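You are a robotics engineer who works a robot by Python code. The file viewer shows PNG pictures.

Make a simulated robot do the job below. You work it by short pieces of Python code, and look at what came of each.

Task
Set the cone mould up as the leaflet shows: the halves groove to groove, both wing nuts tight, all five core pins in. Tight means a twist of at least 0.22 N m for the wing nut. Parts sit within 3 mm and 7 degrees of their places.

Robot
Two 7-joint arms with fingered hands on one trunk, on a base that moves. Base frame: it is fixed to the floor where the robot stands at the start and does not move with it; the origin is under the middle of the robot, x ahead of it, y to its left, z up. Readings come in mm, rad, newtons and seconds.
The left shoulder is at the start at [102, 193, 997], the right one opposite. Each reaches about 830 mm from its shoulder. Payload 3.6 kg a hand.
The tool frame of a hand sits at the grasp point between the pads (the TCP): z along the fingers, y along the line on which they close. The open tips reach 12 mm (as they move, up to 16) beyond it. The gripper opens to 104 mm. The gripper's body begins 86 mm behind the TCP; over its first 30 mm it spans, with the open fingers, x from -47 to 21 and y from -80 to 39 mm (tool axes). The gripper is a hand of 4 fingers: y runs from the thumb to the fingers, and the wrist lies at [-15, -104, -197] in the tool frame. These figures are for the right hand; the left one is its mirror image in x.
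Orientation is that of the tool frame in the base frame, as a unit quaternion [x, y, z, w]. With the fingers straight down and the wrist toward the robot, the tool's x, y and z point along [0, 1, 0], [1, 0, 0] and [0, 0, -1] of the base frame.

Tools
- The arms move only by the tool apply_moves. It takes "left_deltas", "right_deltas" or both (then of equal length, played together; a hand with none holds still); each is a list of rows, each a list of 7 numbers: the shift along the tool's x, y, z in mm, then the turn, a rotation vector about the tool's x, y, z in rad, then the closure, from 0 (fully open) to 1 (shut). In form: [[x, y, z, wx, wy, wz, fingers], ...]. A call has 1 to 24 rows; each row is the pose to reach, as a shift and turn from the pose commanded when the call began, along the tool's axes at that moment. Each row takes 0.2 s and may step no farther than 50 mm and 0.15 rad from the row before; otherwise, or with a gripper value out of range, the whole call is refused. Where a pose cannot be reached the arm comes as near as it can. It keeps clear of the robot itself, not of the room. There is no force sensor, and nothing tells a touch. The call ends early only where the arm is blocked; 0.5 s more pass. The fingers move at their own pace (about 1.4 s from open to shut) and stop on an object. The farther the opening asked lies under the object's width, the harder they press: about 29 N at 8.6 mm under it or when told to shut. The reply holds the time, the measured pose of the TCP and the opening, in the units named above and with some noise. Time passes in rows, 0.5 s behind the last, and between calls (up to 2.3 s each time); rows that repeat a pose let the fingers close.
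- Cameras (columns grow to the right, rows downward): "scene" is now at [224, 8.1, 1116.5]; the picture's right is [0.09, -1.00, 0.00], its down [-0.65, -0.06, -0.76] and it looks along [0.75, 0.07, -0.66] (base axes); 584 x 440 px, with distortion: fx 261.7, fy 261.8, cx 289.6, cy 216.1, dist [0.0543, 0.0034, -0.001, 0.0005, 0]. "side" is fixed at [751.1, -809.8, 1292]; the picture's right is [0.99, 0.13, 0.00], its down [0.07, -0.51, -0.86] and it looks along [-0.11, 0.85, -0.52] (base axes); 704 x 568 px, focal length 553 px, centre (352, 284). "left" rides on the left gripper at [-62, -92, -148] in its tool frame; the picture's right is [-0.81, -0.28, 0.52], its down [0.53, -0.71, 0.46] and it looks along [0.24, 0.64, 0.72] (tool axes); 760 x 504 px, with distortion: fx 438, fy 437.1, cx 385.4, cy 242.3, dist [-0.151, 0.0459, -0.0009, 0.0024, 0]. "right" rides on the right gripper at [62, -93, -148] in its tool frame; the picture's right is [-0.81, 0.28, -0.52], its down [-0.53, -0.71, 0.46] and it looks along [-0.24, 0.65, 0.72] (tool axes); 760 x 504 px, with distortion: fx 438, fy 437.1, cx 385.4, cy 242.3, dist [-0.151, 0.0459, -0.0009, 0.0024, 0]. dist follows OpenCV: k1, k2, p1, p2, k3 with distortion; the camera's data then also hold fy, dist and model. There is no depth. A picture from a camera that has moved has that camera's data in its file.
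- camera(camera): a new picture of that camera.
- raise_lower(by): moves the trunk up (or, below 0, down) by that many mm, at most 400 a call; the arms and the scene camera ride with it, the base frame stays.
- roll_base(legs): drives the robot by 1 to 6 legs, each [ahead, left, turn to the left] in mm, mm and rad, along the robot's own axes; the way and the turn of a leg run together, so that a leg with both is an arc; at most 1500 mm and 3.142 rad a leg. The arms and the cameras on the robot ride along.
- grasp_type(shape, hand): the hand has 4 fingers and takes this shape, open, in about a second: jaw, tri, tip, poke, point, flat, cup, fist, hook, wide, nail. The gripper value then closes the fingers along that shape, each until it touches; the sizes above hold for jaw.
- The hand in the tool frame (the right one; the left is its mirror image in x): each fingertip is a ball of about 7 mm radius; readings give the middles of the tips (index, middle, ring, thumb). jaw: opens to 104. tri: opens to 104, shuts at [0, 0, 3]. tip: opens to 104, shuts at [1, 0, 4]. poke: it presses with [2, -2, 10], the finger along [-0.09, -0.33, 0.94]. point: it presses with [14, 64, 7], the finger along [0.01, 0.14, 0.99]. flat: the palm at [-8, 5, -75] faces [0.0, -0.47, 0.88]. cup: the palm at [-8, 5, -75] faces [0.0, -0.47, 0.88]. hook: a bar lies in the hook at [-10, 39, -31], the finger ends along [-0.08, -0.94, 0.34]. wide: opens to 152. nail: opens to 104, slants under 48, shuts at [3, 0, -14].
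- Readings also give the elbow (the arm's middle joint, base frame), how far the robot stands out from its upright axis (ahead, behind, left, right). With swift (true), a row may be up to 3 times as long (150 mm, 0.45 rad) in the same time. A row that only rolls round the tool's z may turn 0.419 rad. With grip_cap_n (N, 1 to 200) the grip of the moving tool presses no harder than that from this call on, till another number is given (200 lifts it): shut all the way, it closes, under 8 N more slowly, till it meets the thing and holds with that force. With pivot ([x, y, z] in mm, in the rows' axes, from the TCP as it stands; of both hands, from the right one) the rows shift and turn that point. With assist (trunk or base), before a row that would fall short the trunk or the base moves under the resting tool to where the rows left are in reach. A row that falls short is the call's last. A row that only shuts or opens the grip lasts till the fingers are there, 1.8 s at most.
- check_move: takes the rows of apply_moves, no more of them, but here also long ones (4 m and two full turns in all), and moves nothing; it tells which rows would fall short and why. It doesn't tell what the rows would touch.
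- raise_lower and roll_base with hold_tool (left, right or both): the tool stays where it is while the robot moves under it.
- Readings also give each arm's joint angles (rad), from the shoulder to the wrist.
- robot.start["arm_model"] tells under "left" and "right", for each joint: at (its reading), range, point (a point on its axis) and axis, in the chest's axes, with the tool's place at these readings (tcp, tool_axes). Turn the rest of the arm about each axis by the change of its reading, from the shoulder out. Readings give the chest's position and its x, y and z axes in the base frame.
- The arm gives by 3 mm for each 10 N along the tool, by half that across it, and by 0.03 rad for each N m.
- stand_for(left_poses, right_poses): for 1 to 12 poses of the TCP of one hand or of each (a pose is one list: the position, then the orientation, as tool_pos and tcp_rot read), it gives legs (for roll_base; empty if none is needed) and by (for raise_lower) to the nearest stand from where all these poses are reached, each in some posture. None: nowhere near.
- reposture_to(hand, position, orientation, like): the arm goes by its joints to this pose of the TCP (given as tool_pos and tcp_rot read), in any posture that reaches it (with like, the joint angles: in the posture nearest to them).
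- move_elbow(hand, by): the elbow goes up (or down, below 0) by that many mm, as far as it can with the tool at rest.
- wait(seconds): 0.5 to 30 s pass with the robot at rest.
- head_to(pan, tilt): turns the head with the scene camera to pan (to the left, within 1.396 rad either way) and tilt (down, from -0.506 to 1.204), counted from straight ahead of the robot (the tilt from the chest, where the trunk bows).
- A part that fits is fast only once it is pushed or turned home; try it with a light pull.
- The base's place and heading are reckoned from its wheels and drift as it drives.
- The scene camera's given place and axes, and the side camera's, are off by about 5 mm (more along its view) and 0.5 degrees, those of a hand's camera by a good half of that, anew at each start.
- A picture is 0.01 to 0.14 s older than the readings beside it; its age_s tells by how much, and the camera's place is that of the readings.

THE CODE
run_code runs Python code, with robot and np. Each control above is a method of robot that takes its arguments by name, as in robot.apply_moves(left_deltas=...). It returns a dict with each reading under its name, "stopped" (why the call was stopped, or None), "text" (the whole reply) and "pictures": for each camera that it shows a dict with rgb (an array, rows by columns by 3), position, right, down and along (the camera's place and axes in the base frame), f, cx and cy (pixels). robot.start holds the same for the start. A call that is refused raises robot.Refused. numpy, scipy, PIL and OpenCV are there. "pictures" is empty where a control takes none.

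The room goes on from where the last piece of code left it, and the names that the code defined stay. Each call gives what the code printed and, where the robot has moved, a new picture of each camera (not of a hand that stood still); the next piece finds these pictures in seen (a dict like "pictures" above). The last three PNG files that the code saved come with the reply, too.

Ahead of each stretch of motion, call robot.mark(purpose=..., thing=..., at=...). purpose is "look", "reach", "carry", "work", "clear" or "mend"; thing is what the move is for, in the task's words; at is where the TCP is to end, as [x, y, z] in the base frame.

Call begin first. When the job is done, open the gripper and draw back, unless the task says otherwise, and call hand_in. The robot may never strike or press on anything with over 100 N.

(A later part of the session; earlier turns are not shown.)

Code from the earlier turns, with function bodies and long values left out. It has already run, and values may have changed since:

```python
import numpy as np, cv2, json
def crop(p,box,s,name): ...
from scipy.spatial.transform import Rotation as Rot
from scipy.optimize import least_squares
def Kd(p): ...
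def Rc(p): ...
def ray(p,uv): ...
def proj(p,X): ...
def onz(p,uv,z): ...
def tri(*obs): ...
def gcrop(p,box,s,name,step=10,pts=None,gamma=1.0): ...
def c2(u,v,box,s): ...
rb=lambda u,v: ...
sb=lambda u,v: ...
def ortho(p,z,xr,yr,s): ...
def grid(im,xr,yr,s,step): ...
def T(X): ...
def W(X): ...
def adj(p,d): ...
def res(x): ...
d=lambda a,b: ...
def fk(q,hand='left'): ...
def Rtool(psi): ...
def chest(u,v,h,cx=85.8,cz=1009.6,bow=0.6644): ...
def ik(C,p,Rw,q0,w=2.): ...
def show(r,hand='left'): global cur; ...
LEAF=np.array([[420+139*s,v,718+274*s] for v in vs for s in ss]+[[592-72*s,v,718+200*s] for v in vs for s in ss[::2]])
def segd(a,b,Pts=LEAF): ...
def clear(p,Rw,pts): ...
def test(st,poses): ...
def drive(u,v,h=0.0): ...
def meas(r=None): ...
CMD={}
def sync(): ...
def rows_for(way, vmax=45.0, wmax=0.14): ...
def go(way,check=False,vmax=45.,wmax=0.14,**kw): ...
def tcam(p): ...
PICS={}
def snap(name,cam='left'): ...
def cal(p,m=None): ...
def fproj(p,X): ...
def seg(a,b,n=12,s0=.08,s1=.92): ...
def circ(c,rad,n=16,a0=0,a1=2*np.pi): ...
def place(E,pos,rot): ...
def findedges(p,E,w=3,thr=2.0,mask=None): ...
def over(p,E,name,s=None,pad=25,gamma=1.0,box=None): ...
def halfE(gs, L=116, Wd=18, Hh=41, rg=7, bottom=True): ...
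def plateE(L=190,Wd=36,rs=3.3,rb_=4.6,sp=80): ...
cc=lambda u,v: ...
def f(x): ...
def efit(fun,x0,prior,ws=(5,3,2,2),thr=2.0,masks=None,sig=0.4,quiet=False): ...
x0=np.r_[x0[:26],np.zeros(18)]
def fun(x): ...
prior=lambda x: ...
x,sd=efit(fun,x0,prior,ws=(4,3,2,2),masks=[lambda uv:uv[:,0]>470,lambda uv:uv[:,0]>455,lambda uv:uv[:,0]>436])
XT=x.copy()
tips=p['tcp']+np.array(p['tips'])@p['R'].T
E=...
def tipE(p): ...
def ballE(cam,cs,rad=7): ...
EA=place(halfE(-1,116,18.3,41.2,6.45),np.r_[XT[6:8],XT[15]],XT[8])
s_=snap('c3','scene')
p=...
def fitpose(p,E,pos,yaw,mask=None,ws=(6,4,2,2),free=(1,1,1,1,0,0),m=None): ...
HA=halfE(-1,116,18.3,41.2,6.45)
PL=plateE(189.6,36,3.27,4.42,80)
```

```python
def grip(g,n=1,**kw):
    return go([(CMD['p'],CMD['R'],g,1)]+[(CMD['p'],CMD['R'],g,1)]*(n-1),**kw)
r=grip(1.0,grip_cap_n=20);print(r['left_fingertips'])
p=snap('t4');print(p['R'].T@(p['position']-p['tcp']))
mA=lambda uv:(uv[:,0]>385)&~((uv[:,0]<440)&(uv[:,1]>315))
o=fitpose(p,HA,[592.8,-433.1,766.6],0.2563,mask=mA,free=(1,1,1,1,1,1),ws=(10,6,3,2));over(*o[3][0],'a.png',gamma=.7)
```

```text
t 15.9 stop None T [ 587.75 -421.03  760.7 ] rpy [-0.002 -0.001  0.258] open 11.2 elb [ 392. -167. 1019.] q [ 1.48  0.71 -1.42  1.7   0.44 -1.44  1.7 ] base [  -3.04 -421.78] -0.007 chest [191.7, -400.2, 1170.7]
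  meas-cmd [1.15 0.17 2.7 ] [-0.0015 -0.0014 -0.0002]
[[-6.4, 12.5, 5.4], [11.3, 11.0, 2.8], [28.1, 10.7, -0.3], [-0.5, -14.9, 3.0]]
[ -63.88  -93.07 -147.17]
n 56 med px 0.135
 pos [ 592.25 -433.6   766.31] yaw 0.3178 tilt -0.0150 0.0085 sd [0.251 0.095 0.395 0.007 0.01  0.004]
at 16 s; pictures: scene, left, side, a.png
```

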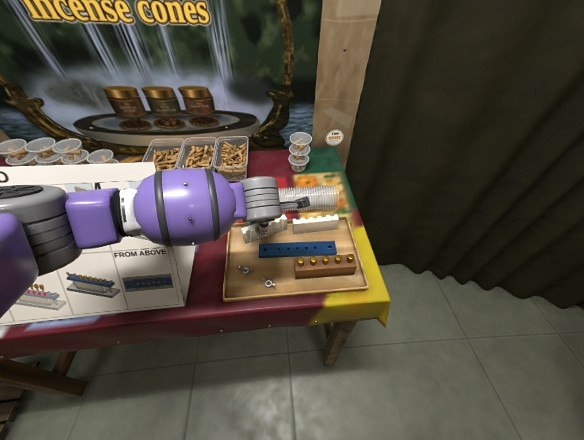

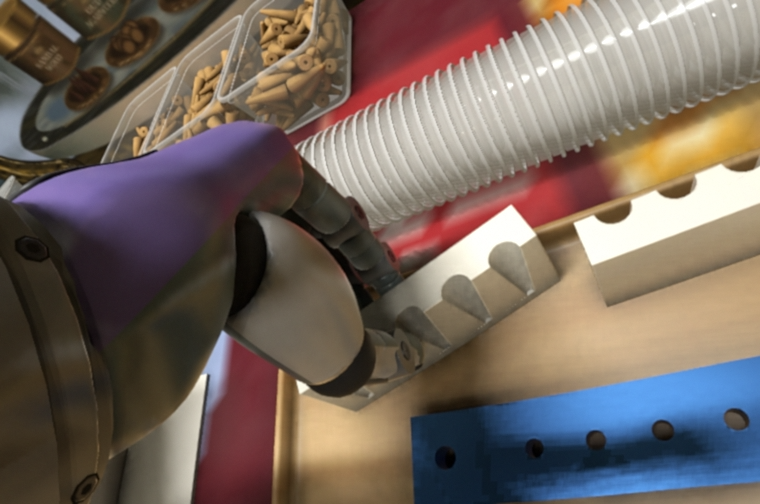

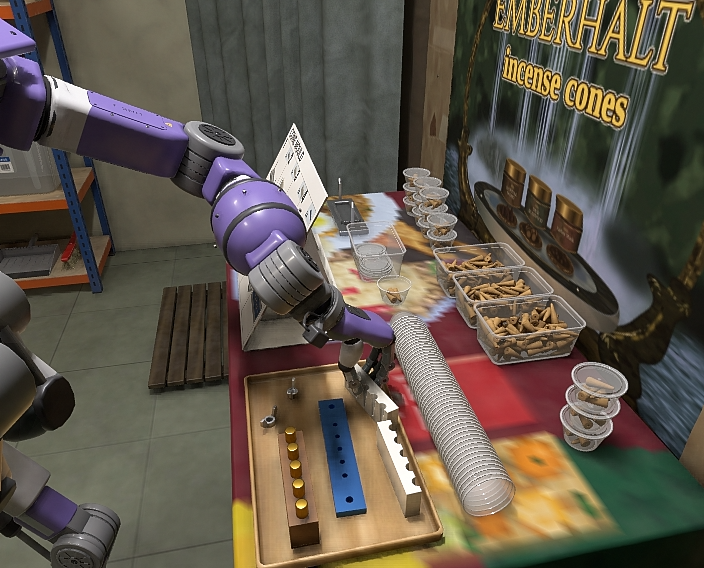

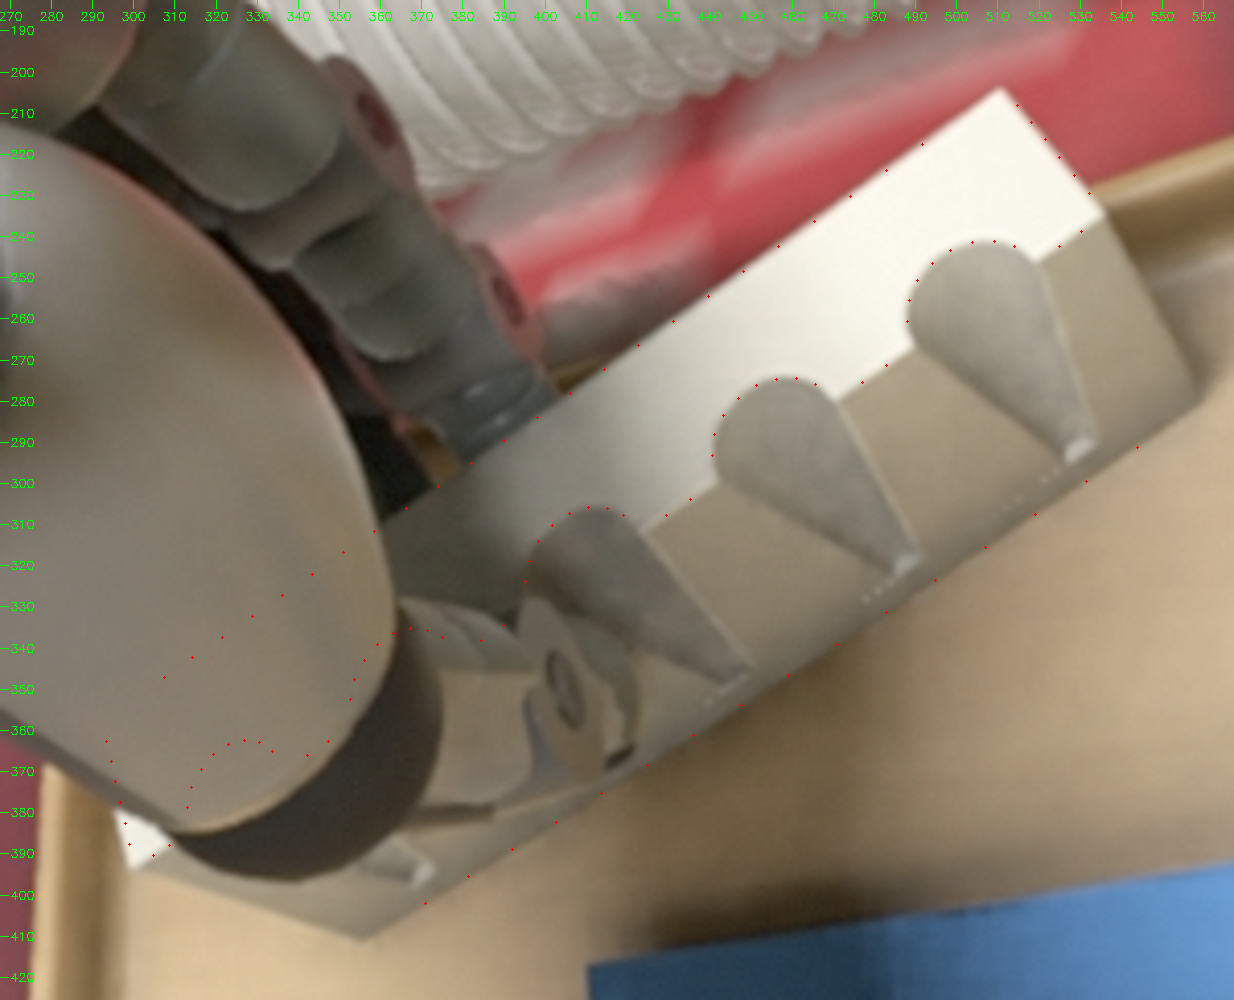

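```python
robot.mark(purpose='carry',thing='first mould half',at=list(W((694,259,770))))
r=go([((587,-421,780),Rtool(0.2585),1,1),((585,-419,830),Rtool(0.24),1),((570,-385,1065),Rtool(-0.06),1)])
p=snap('t5')
def inhand(p,pos,Rm): return p['R'].T@(pos-p['position']),p['R'].T@Rm
def fromhand(p,ih): return p['position']+p['R']@ih[0],p['R']@ih[1]
def RM(yaw,tilt=(0,0)): return Rot.from_euler('zxy',[yaw,*tilt]).as_matrix()
ihA=inhand(PICS['t4'],o[0],RM(o[1],o[2]))
pos,Rm=fromhand(p,ihA);e=Rot.from_matrix(Rm).as_euler('zxy');print(pos,e)
o=fitpose(p,HA,pos,e[0],mask=mA,free=(1,1,1,1,1,1),ws=(10,6,3,2));over(*o[3][0],'a.png',gamma=.7)
```

```text
t 18.1 stop None T [ 568.43 -385.05 1068.2 ] rpy [ 0.002 -0.006 -0.062] open 10.6 elb [ 401. -105. 1156.] q [ 1.99  0.96 -1.1   2.04  1.06 -1.76  1.18] base [  -3.04 -421.78] -0.007 chest [192.8, -399.9, 1170.8]
  meas-cmd [-1.57 -0.05  3.2 ] [ 0.0017 -0.0061 -0.0022]
[ 570.45 -397.66 1075.18] [-0.   -0.01  0.01]
n 55 med px 0.124
 pos [ 570.09 -397.63 1074.67] yaw 0.0026 tilt 0.0125 0.0271 sd [0.291 0.046 0.454 0.007 0.011 0.002]
at 18 s; pictures: scene, left, side, a.png
```

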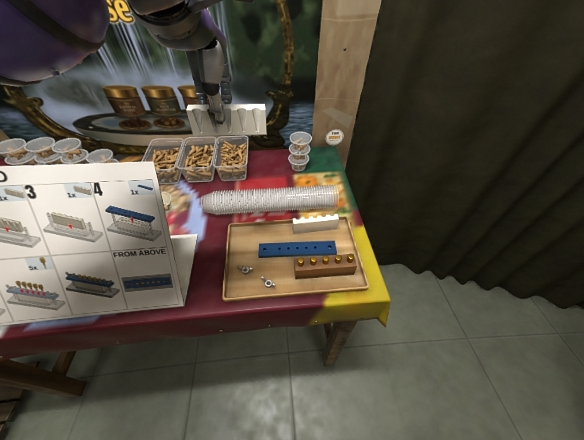

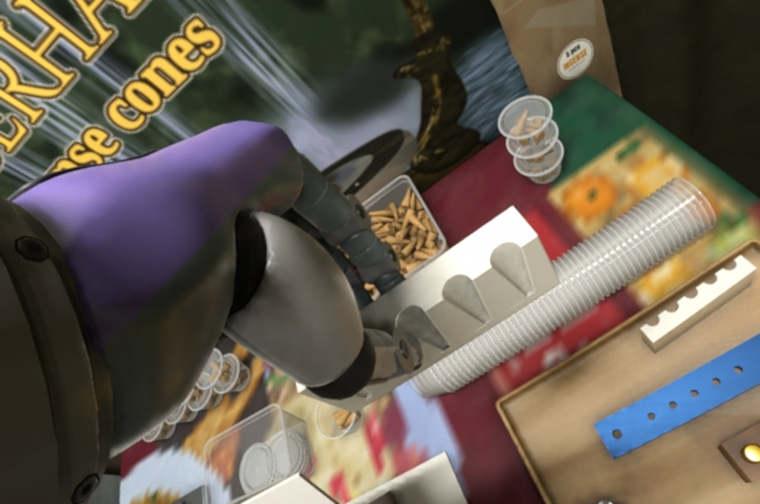

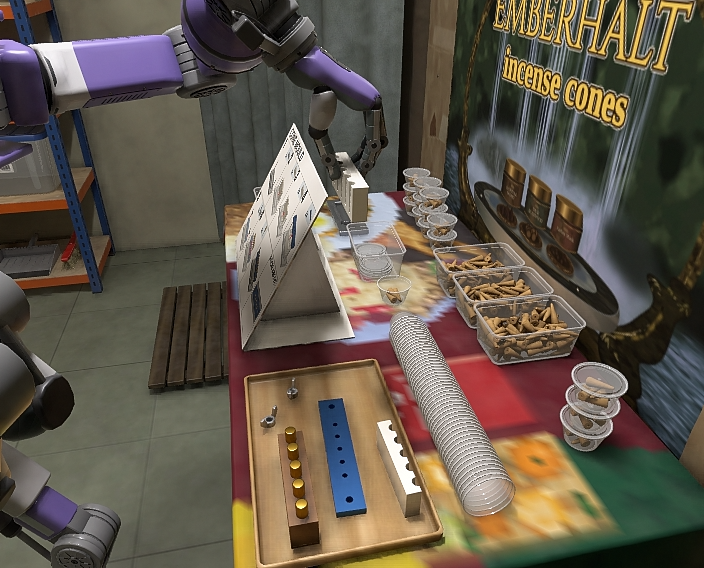

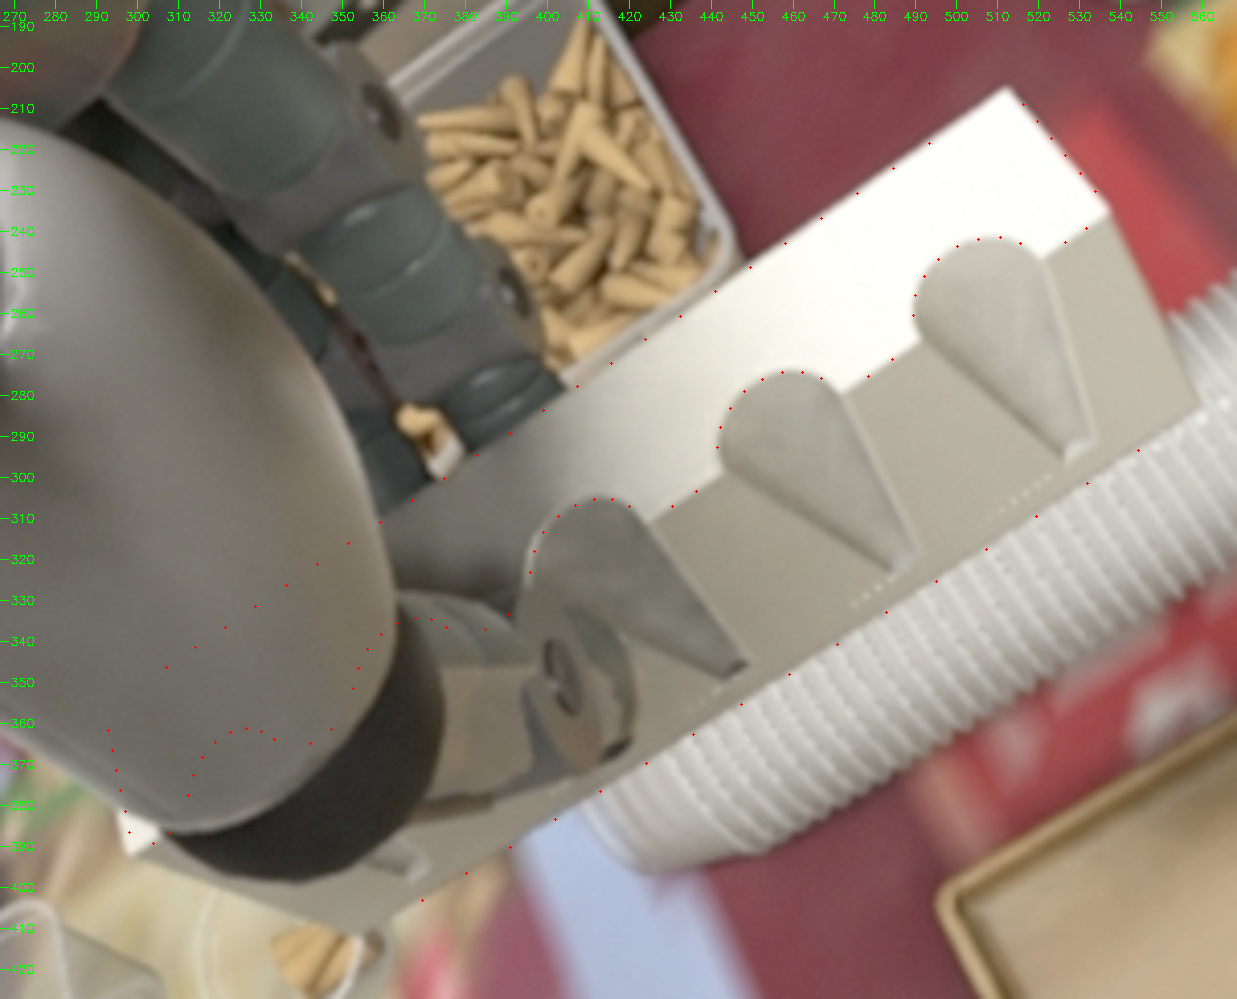

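```python
r=drive(115,140)
p=snap('m0');s_=snap('mc0','scene')
gcrop(p,(330,300,600,504),4.5,'a.png',gamma=.7)
gcrop(s_,(130,100,330,260),6,'b.png',gamma=.7)
```

```text
t 23.7 stop None T [ 684.3   171.47 1068.6 ] rpy [ 0.004 -0.005 -0.052] open 10.7 elb [ 512.  451. 1153.] q [ 1.98  0.96 -1.1   2.04  1.06 -1.76  1.19] base [112.6  131.95] 0.007 chest [119.2, 160.6, 1168.9]
at 24 s; pictures: scene, right, left, side, a.png, b.png
```

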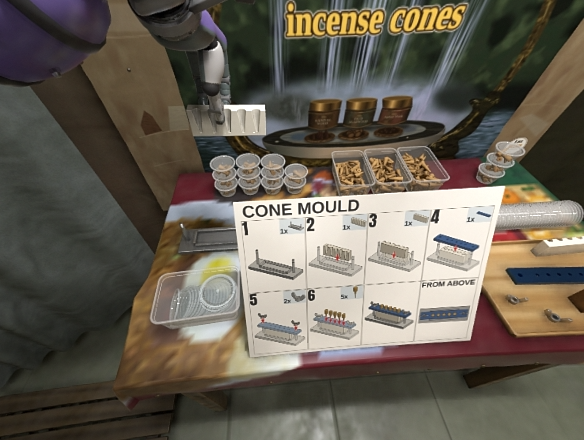

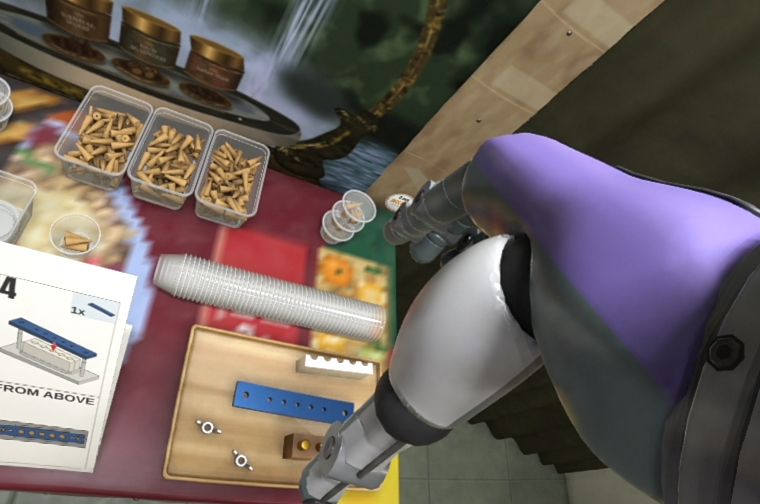

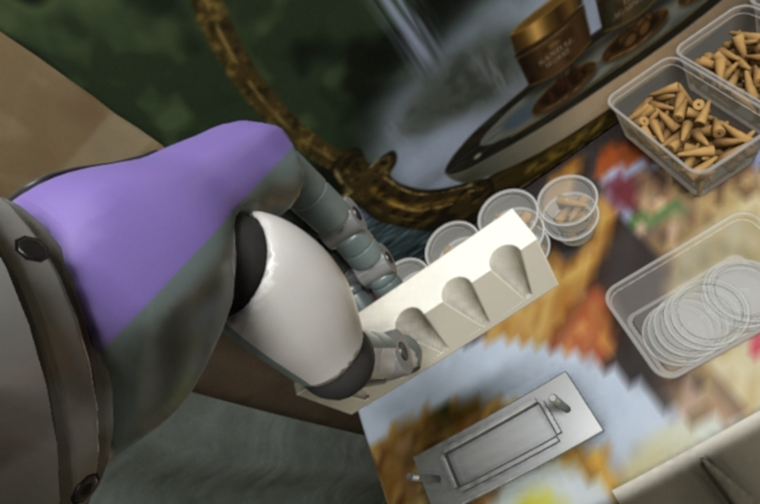

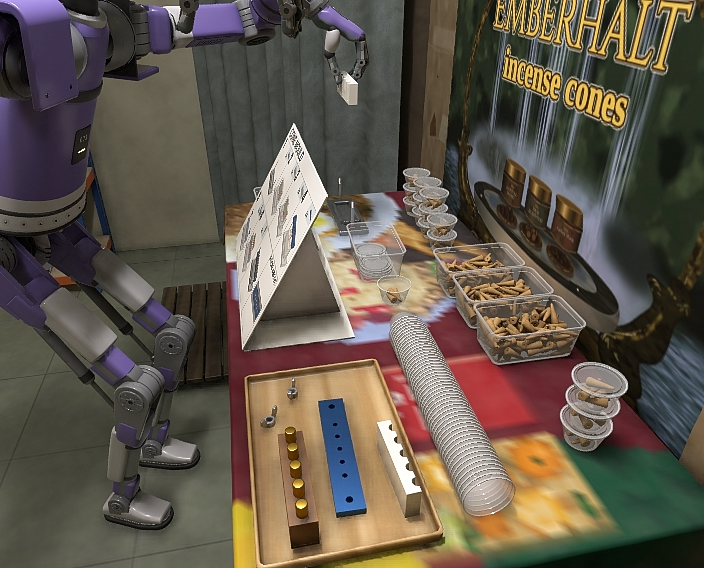

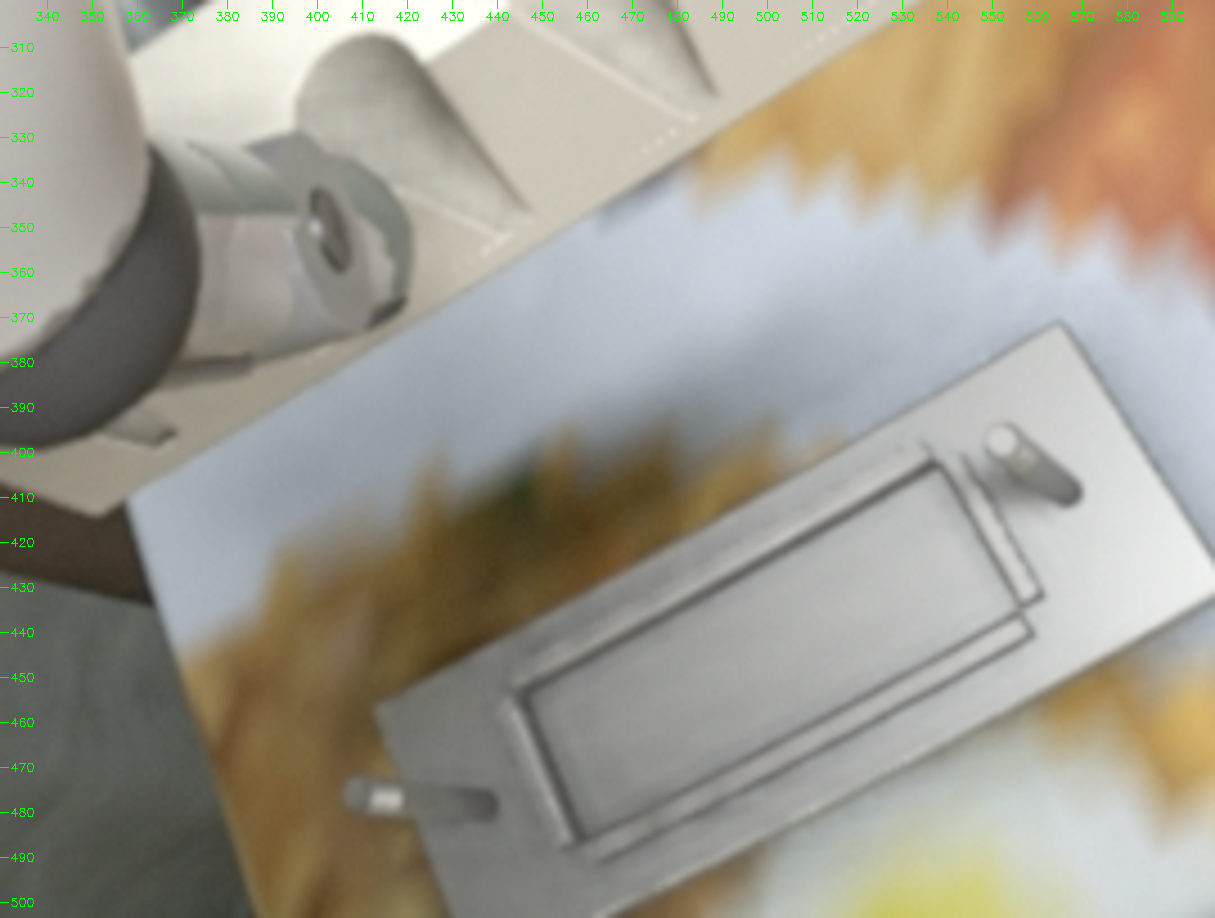

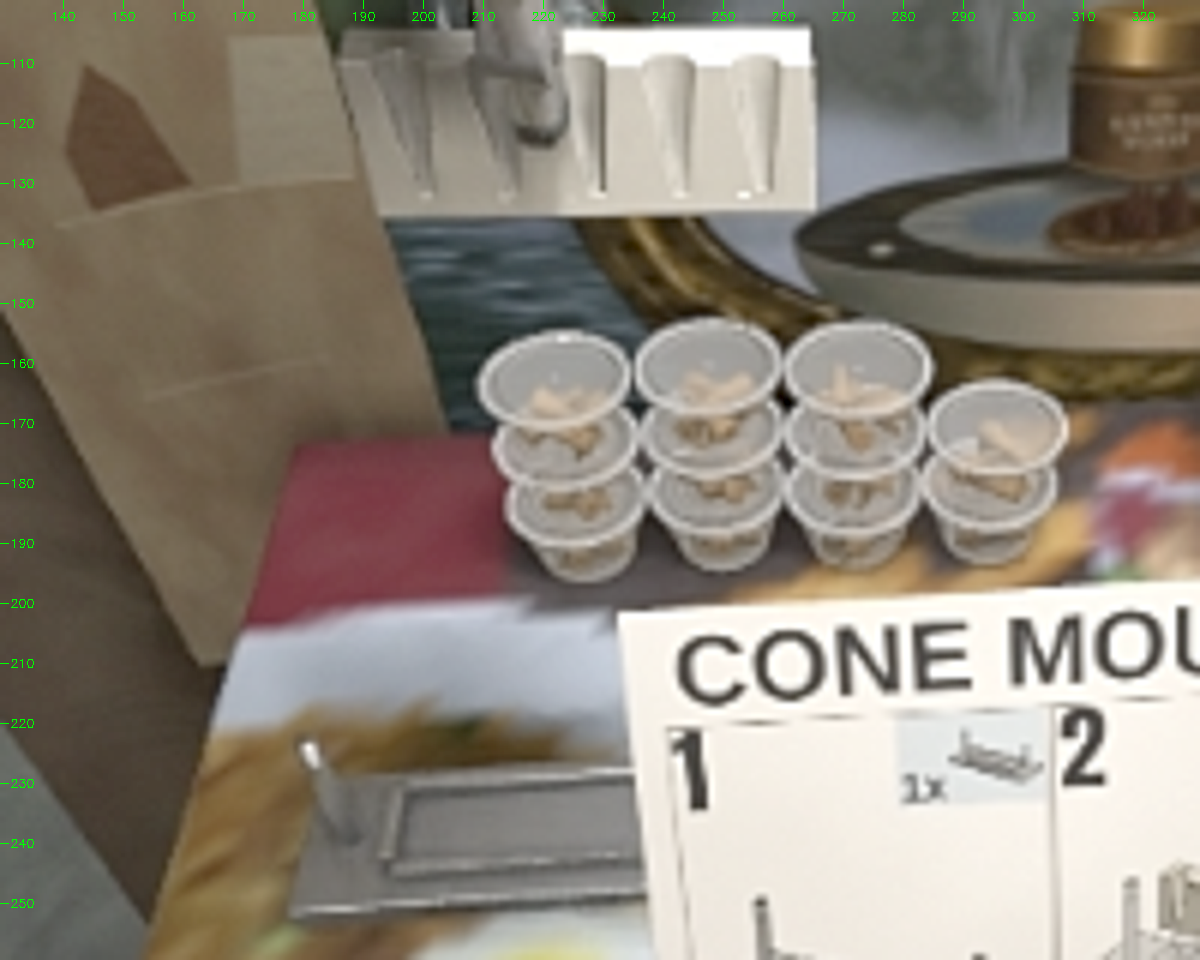

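```python
p=PICS['m0'];sc=PICS['mc0']
for nm,a,b in [('tops',(552,397.5),(409,476)),('feet',(567,408.8),(437,478.5))]:
    zs=np.arange(700,830,.25);dd=[np.linalg.norm(onz(p,a,z)-onz(p,b,z)) for z in zs];z=zs[np.argmin(np.abs(np.array(dd)-160))]
    print(nm,onz(p,a,z),onz(p,b,z))
for uv in [(565,370.7),(412.7,456.8),(602,431),(537.5,403),(556,435.5),(458,486),(446,453.5)]: print(uv,onz(p,uv,733))
print('stud L',*tri((p,(409,476)),(sc,(180.5,223))))
print('leaflet TL',onz(sc,(232.5,201.5),991),'BL',onz(sc,(250,358),722))
print('leaflet back-left bottom',onz(p,(612,492),722))
print('tub2',onz(p,(612,290),780),onz(p,(665,378),780))
print('cups',onz(sc,(222,170),830),onz(sc,(226,196),722))
```

```text
tops [694.46 154.52 800.75] [694.59 314.53 800.75]
feet [692.99 153.46 739.  ] [694.06 313.42 739.  ]
(565, 370.7) [729.09 134.79 733.  ]
(412.7, 456.8) [729.6  334.43 733.  ]
(602, 431) [659.3  136.01 733.  ]
(537.5, 403) [714.53 177.39 733.  ]
(556, 435.5) [676.83 177.47 733.  ]
(458, 486) [678.26 296.34 733.  ]
(446, 453.5) [715.04 294.66 733.  ]
stud L [693.4  311.57 804.95] [0.84 0.84]
leaflet TL [567.14 155.07 991.  ] BL [419.69 155.9  722.  ]
leaflet back-left bottom [608.91 159.24 722.  ]
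tub2 [758.32  50.83 780.  ] [663.8   62.98 780.  ]
cups [847.44 225.23 830.  ] [861.05 235.6  722.  ]
at 24 s; pictures: none, as the robot has not moved
```

```python
LEAF=LEAF+[6,-3,0]
r=go([((705,258,1020),Rtool(-0.06),1),((708,258,900),Rtool(-0.06),1)])
p=snap('m1')
gcrop(p,(360,240,680,504),4,'a.png',gamma=.8)
```

```text
t 25.4 stop None T [706.2  259.36 902.7 ] rpy [-0.002 -0.001 -0.062] open 10.6 elb [ 449.  524. 1109.] q [ 1.59  1.25 -1.22  2.04  0.82 -1.24  1.14] base [112.67 132.14] 0.007 chest [119.3, 160.5, 1168.7]
  meas-cmd [-1.8   1.36  2.7 ] [-0.0017 -0.0011 -0.0022]
at 25 s; pictures: scene, left, side, a.png
```

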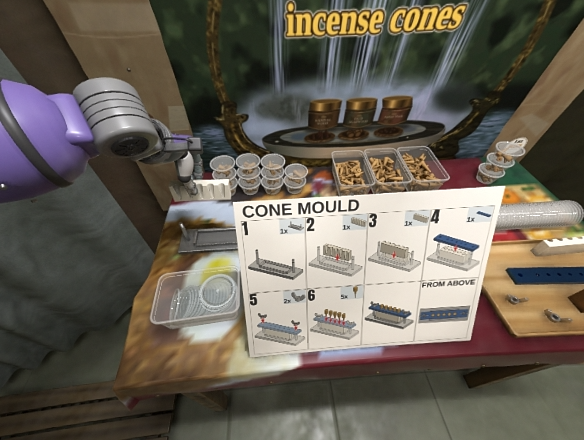

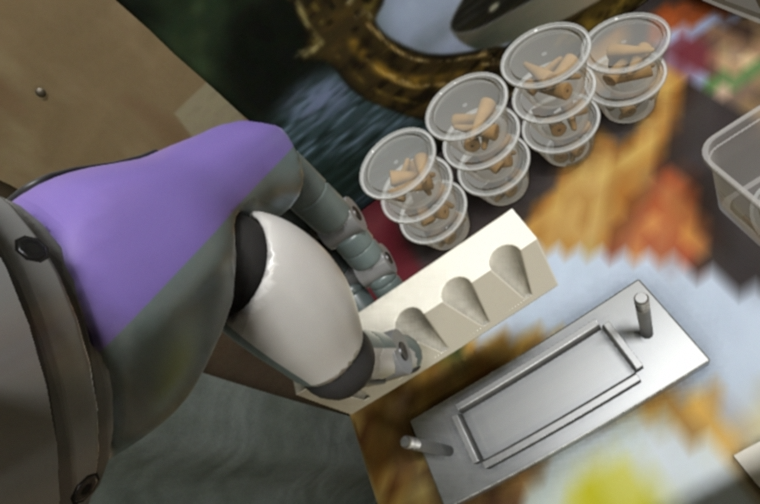

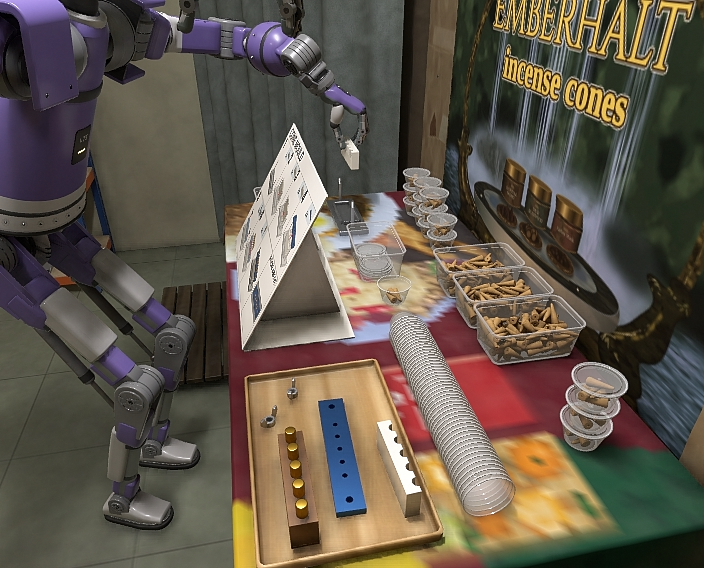

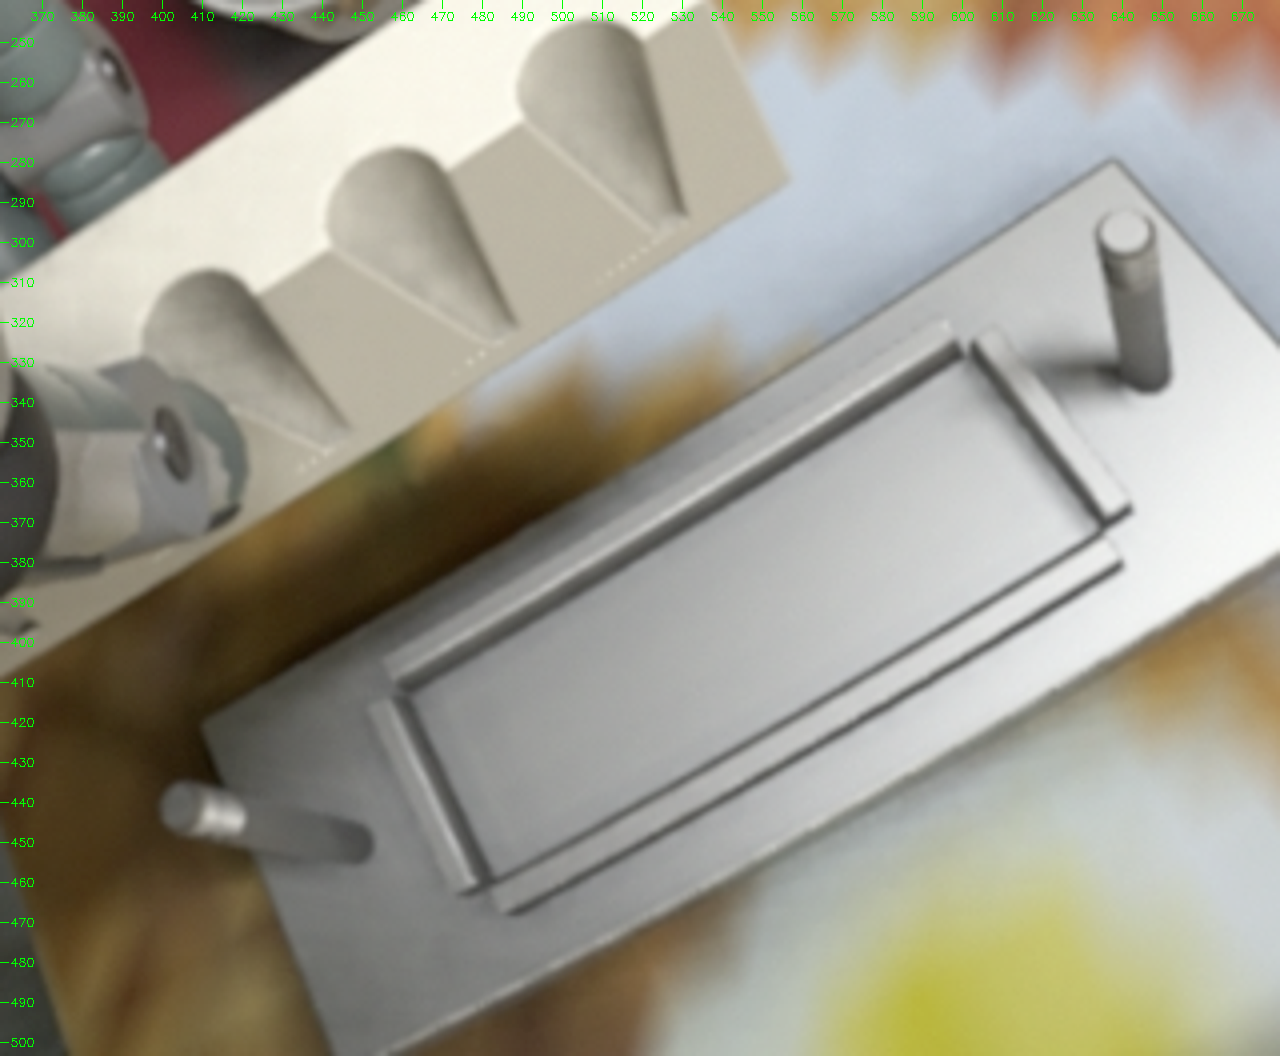

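```python
def studE(cam,c,z0,z1,rad=4,n=8):
    d=c[:2]-cam['position'][:2];d/=np.linalg.norm(d);a=np.array([-d[1],d[0]])*rad
    return np.vstack([seg(np.r_[c[:2]+s*a,z0],np.r_[c[:2]+s*a,z1],n) for s in(-1,1)])
def baseE(cam,pos,yaw,L=200,Wd=70,h=66,rs=4,zlo=5,top=True):
    a,b=L/2,Wd/2
    E=place(np.vstack([seg((b,-a,0),(b,a,0),24),seg((-b,-a,0),(-b,a,0),24),seg((-b,-a,0),(b,-a,0),14),seg((-b,a,0),(b,a,0),14)]),pos,yaw)
    Es=[E]
    for k in(-1,1):
        c=pos+RM(yaw)@[0,80*k,0]
        Es.append(studE(cam,c,c[2]+zlo,c[2]+h-3,rs))
        d=c[:2]-cam['position'][:2];an=np.arctan2(d[1],d[0])
        if top:Es.append(circ(c+[0,0,h],rs-.3,8,an-1.4,an+1.4))
    return np.vstack(Es)
ks=['m0','m1']
def fun(x): 
    out=[]
    for i,k in enumerate(ks):
        c=cal(PICS[k],x[8+6*i:14+6*i]);out.append((c,baseE(c,x[:3],x[3],*x[4:8])))
    return out
x0=np.r_[694.4,235,734,0,200,70,67,4,np.zeros(12)]
x,sd=efit(fun,x0,lambda x:np.r_[x[8:]/np.tile([.5,.5,.5,.001,.001,.001],2),(x[:8]-x0[:8])/[9,9,9,.1,9,9,9,1]],ws=(6,4,2,2))
print(np.array2string(x,precision=4),np.array2string(sd[:8],precision=3));XB=x.copy()
c,E=fun(x)[1];over(c,E,'a.png')
cb=lambda u,v:c2(u,v,(360,240),4)
for nm,uv in [('far rail inner bottom R',(965,355)),('far rail inner bottom L',(412,694)),('near rail inner R',(1102,530)),('near inner L',(488,880)),('far rail top outer R',(945,317)),('far rail top inner R',(956,338)),('near top in R',(1105,538)),('near top out R',(1120,560)),('near bot out R',(1125,568)),('right bot out',(1133,513)),('right top out',(1128,502)),('right top in',(1106,514)),('right bot in',(1106,528))]:
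    print(nm,[RM(x[3]).T@(onz(c,cb(*uv),x[2]+dz)-x[:3]) for dz in(0,4,6)])
```

```text
n 231 med px 0.281
[694.0247 235.1487 734.6475  -0.0061 198.1091  68.5459  64.8456   3.8444   0.8806   0.1246   0.7421   0.0002  -0.      -0.0006  -0.886   -0.1168  -0.7351
   0.0001  -0.0006   0.0006] [0.438 0.438 0.538 0.001 0.197 0.109 0.32  0.043]
far rail inner bottom R [array([ 19.69, -58.18,   0.  ]), array([ 18.38, -57.86,   4.  ]), array([ 17.73, -57.7 ,   6.  ])]
far rail inner bottom L [array([18.91, 57.94,  0.  ]), array([17.61, 56.78,  4.  ]), array([16.96, 56.2 ,  6.  ])]
near rail inner R [array([-16.93, -58.99,   0.  ]), array([-17.77, -58.66,   4.  ]), array([-18.19, -58.5 ,   6.  ])]
near inner L [array([-16.6 ,  59.76,   0.  ]), array([-17.45,  58.58,   4.  ]), array([-17.87,  57.99,   6.  ])]
far rail top outer R [array([ 27.32, -59.37,   0.  ]), array([ 25.91, -59.04,   4.  ]), array([ 25.21, -58.87,   6.  ])]
far rail top inner R [array([ 23.08, -58.7 ,   0.  ]), array([ 21.73, -58.37,   4.  ]), array([ 21.06, -58.21,   6.  ])]
near top in R [array([-18.24, -58.61,   0.  ]), array([-19.06, -58.29,   4.  ]), array([-19.48, -58.13,   6.  ])]
near top out R [array([-22.34, -58.44,   0.  ]), array([-23.12, -58.12,   4.  ]), array([-23.5 , -57.97,   6.  ])]
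near bot out R [array([-23.78, -58.32,   0.  ]), array([-24.54, -58.01,   4.  ]), array([-24.92, -57.85,   6.  ])]
right bot out [array([-17.19, -64.56,   0.  ]), array([-18.03, -64.16,   4.  ]), array([-18.45, -63.97,   6.  ])]
right top out [array([-15.32, -64.99,   0.  ]), array([-16.19, -64.59,   4.  ]), array([-16.62, -64.39,   6.  ])]
right top in [array([-15.12, -61.03,   0.  ]), array([-15.99, -60.68,   4.  ]), array([-16.42, -60.5 ,   6.  ])]
right bot in [array([-16.99, -59.69,   0.  ]), array([-17.83, -59.36,   4.  ]), array([-18.25, -59.19,   6.  ])]
at 25 s; pictures: a.png
```

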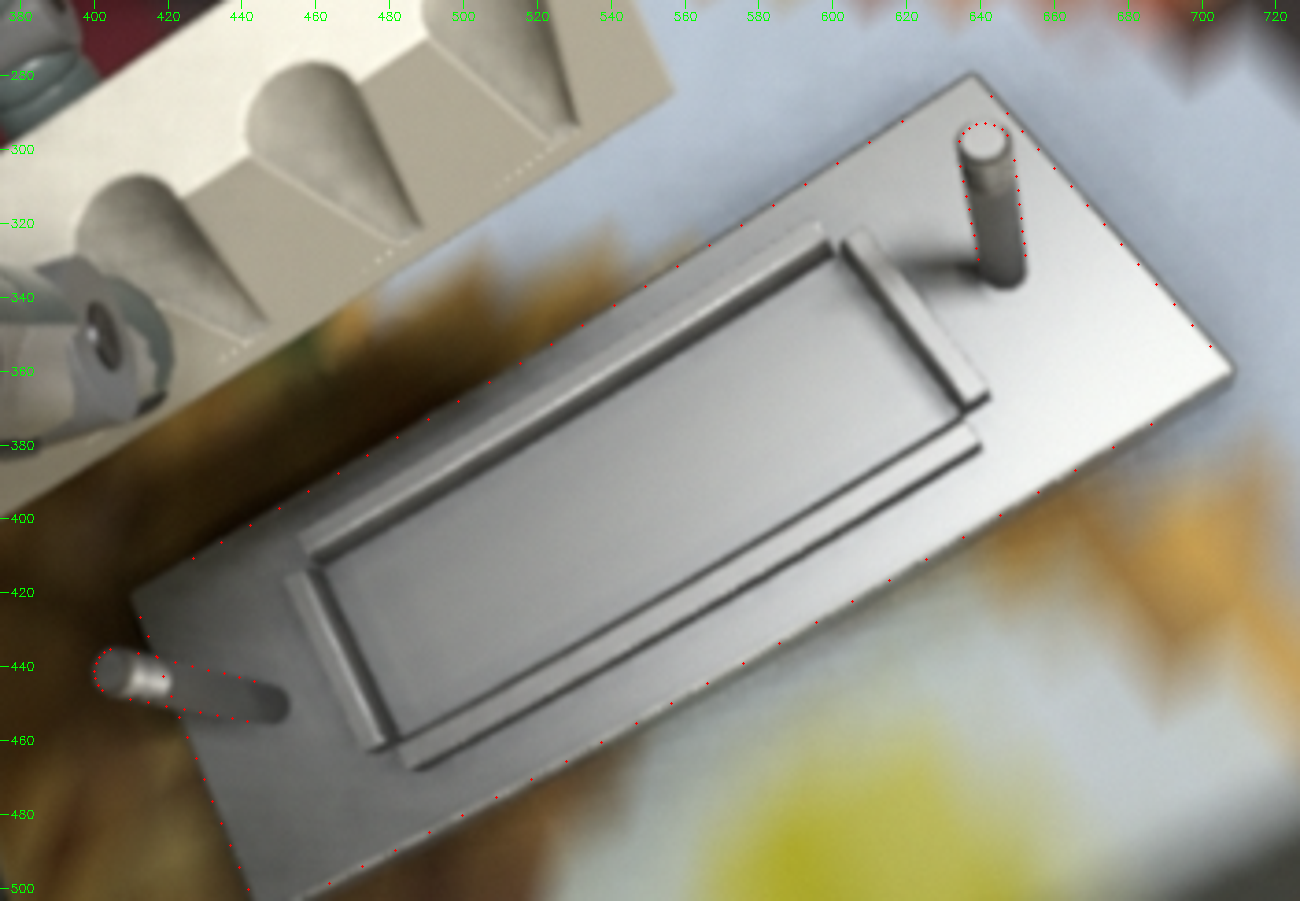

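```python
def polymask(polys):
    m=np.ones((504,760),np.uint8)
    for q in polys: cv2.fillPoly(m,[np.array(q,np.int32)],0)
    return lambda uv:m[np.clip(uv[:,1].round().astype(int),0,503),np.clip(uv[:,0].round().astype(int),0,759)]>0
thumbA=polymask([[(0,100),(300,100),(362,300),(368,326),(400,325),(424,340),(425,375),(378,390),(345,404),(310,396),(298,377),(225,330),(0,504)]])
HA2=np.vstack([HA,seg((-9.15,-58,0),(-9.15,-58,-41.2),10),seg((-9.15,58,0),(-9.15,58,-41.2),12),seg((-9.15,58,0),(9.15,58,0),8,.05,.4)])
def fitbase(p,pos,yaw,mask=None,ws=(6,4,2,2),extra=None):
    fun=lambda x:[(p,baseE(p,np.array(pos)+x[:3],yaw+x[3],*XB[4:8]))]
    x,sd=efit(fun,np.zeros(4),lambda x:x/[9,9,2,.05],ws=ws,masks=[mask] if mask else None)
    print(' base',np.array(pos)+x[:3],'yaw %.4f'%(yaw+x[3]),np.array2string(sd,precision=3))
    return np.array(pos)+x[:3],yaw+x[3],fun(x)[0][1]
p=PICS['m1']
pos,Rm=fromhand(p,ihA);e=Rot.from_matrix(Rm).as_euler('zxy')
o=fitpose(p,HA2,pos,e[0],mask=thumbA,free=(1,1,1,1,1,1),ws=(10,6,3,2));over(*o[3][0],'a.png',gamma=.9)
b=fitbase(p,XB[:3],XB[3])
s_=snap('mc1','scene')
ihA=inhand(p,o[0],RM(o[1],o[2]))
```

```text
n 101 med px 0.148
 pos [707.04 247.99 907.22] yaw 0.0146 tilt 0.0415 0.0219 sd [0.089 0.042 0.122 0.001 0.002 0.002]
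n 120 med px 0.329
 base [694.24 236.26 733.83] yaw -0.0055 [0.053 0.045 0.155 0.001]
at 25 s; pictures: a.png
```

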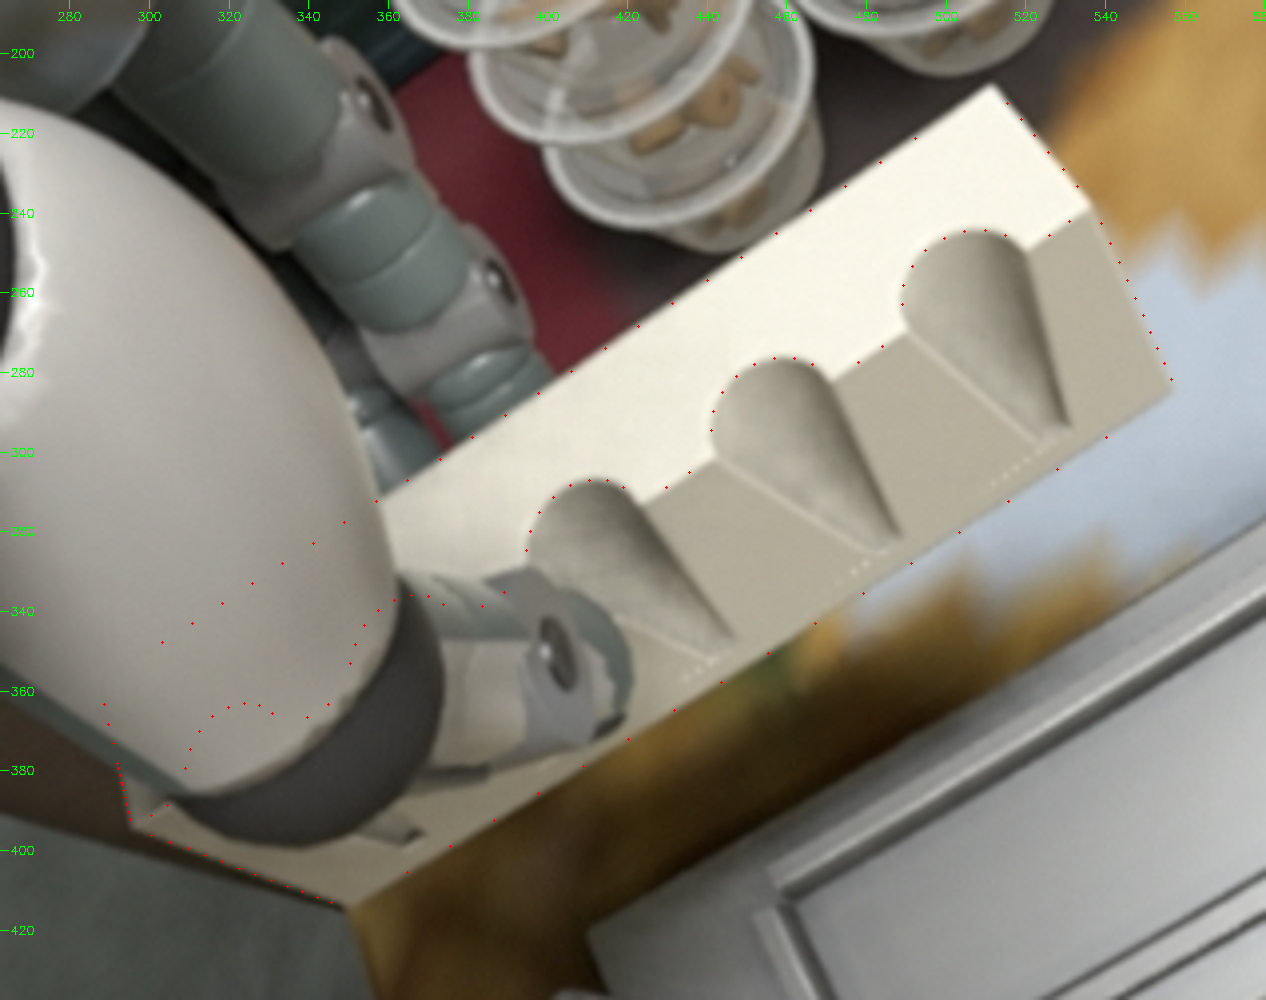

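```python
def toward(po,Ro,pt,Rtg):
    D=Rtg@Ro.T
    return pt+D@(CMD['p']-po),D@CMD['R']
pt=b[0]+RM(b[1])@[9.2,0,41.2+16]
pp,RR=toward(o[0],RM(o[1],o[2]),pt,RM(b[1]))
print(pp)
r=go([(pp+[0,0,30],RR,1),(pp,RR,1,2)])
p=snap('m2')
pos,Rm=fromhand(p,ihA);e=Rot.from_matrix(Rm).as_euler('zxy')
o=fitpose(p,HA2,pos,e[0],mask=thumbA,free=(1,1,1,1,1,1),ws=(8,5,3,2))
def halfpoly(p,pos,Rm,pad=4):
    C=np.array([[x,y,z] for x in(-9.2,9.2) for y in(-58,58) for z in(0,-41.2)])@Rm.T+pos
    uv=fproj(p,C);h=cv2.convexHull(uv.astype(np.float32))[:,0];c=h.mean(0);d=h-c
    return h+pad*d/np.linalg.norm(d,axis=1)[:,None]
thp=[(0,100),(300,100),(405,270),(400,325),(424,340),(425,375),(378,390),(345,404),(310,396),(298,377),(225,330),(100,504),(0,504)]
b=fitbase(p,b[0],b[1],mask=polymask([thp,halfpoly(p,o[0],RM(o[1],o[2]))]))
print('rel',RM(b[1]).T@(o[0]-b[0]),o[1]-b[1])
over(p,np.vstack([b[2],o[3][0][1]]),'a.png',gamma=.8)
```

```text
[704.75 245.89 783.42]
t 26.5 stop None T [703.74 246.55 783.1 ] rpy [-0.043 -0.023 -0.075] open 10.6 elb [ 448.  511. 1067.] q [ 1.38  1.15 -1.32  1.9   0.52 -0.98  1.32] base [112.67 132.14] 0.007 chest [119.3, 160.6, 1168.7]
  meas-cmd [-1.01  0.66 -0.32] [-0.0027  0.0017  0.0046]
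n 100 med px 0.14
 pos [704.06 235.41 789.45] yaw -0.0028 tilt 0.0023 0.0035 sd [0.084 0.042 0.111 0.001 0.002 0.002]
n 96 med px 0.406
 base [694.59 236.47 734.69] yaw -0.0057 [0.042 0.038 0.077 0.001]
rel [ 9.48 -1.01 54.76] 0.0029220486730291663
at 27 s; pictures: scene, left, side, a.png
```

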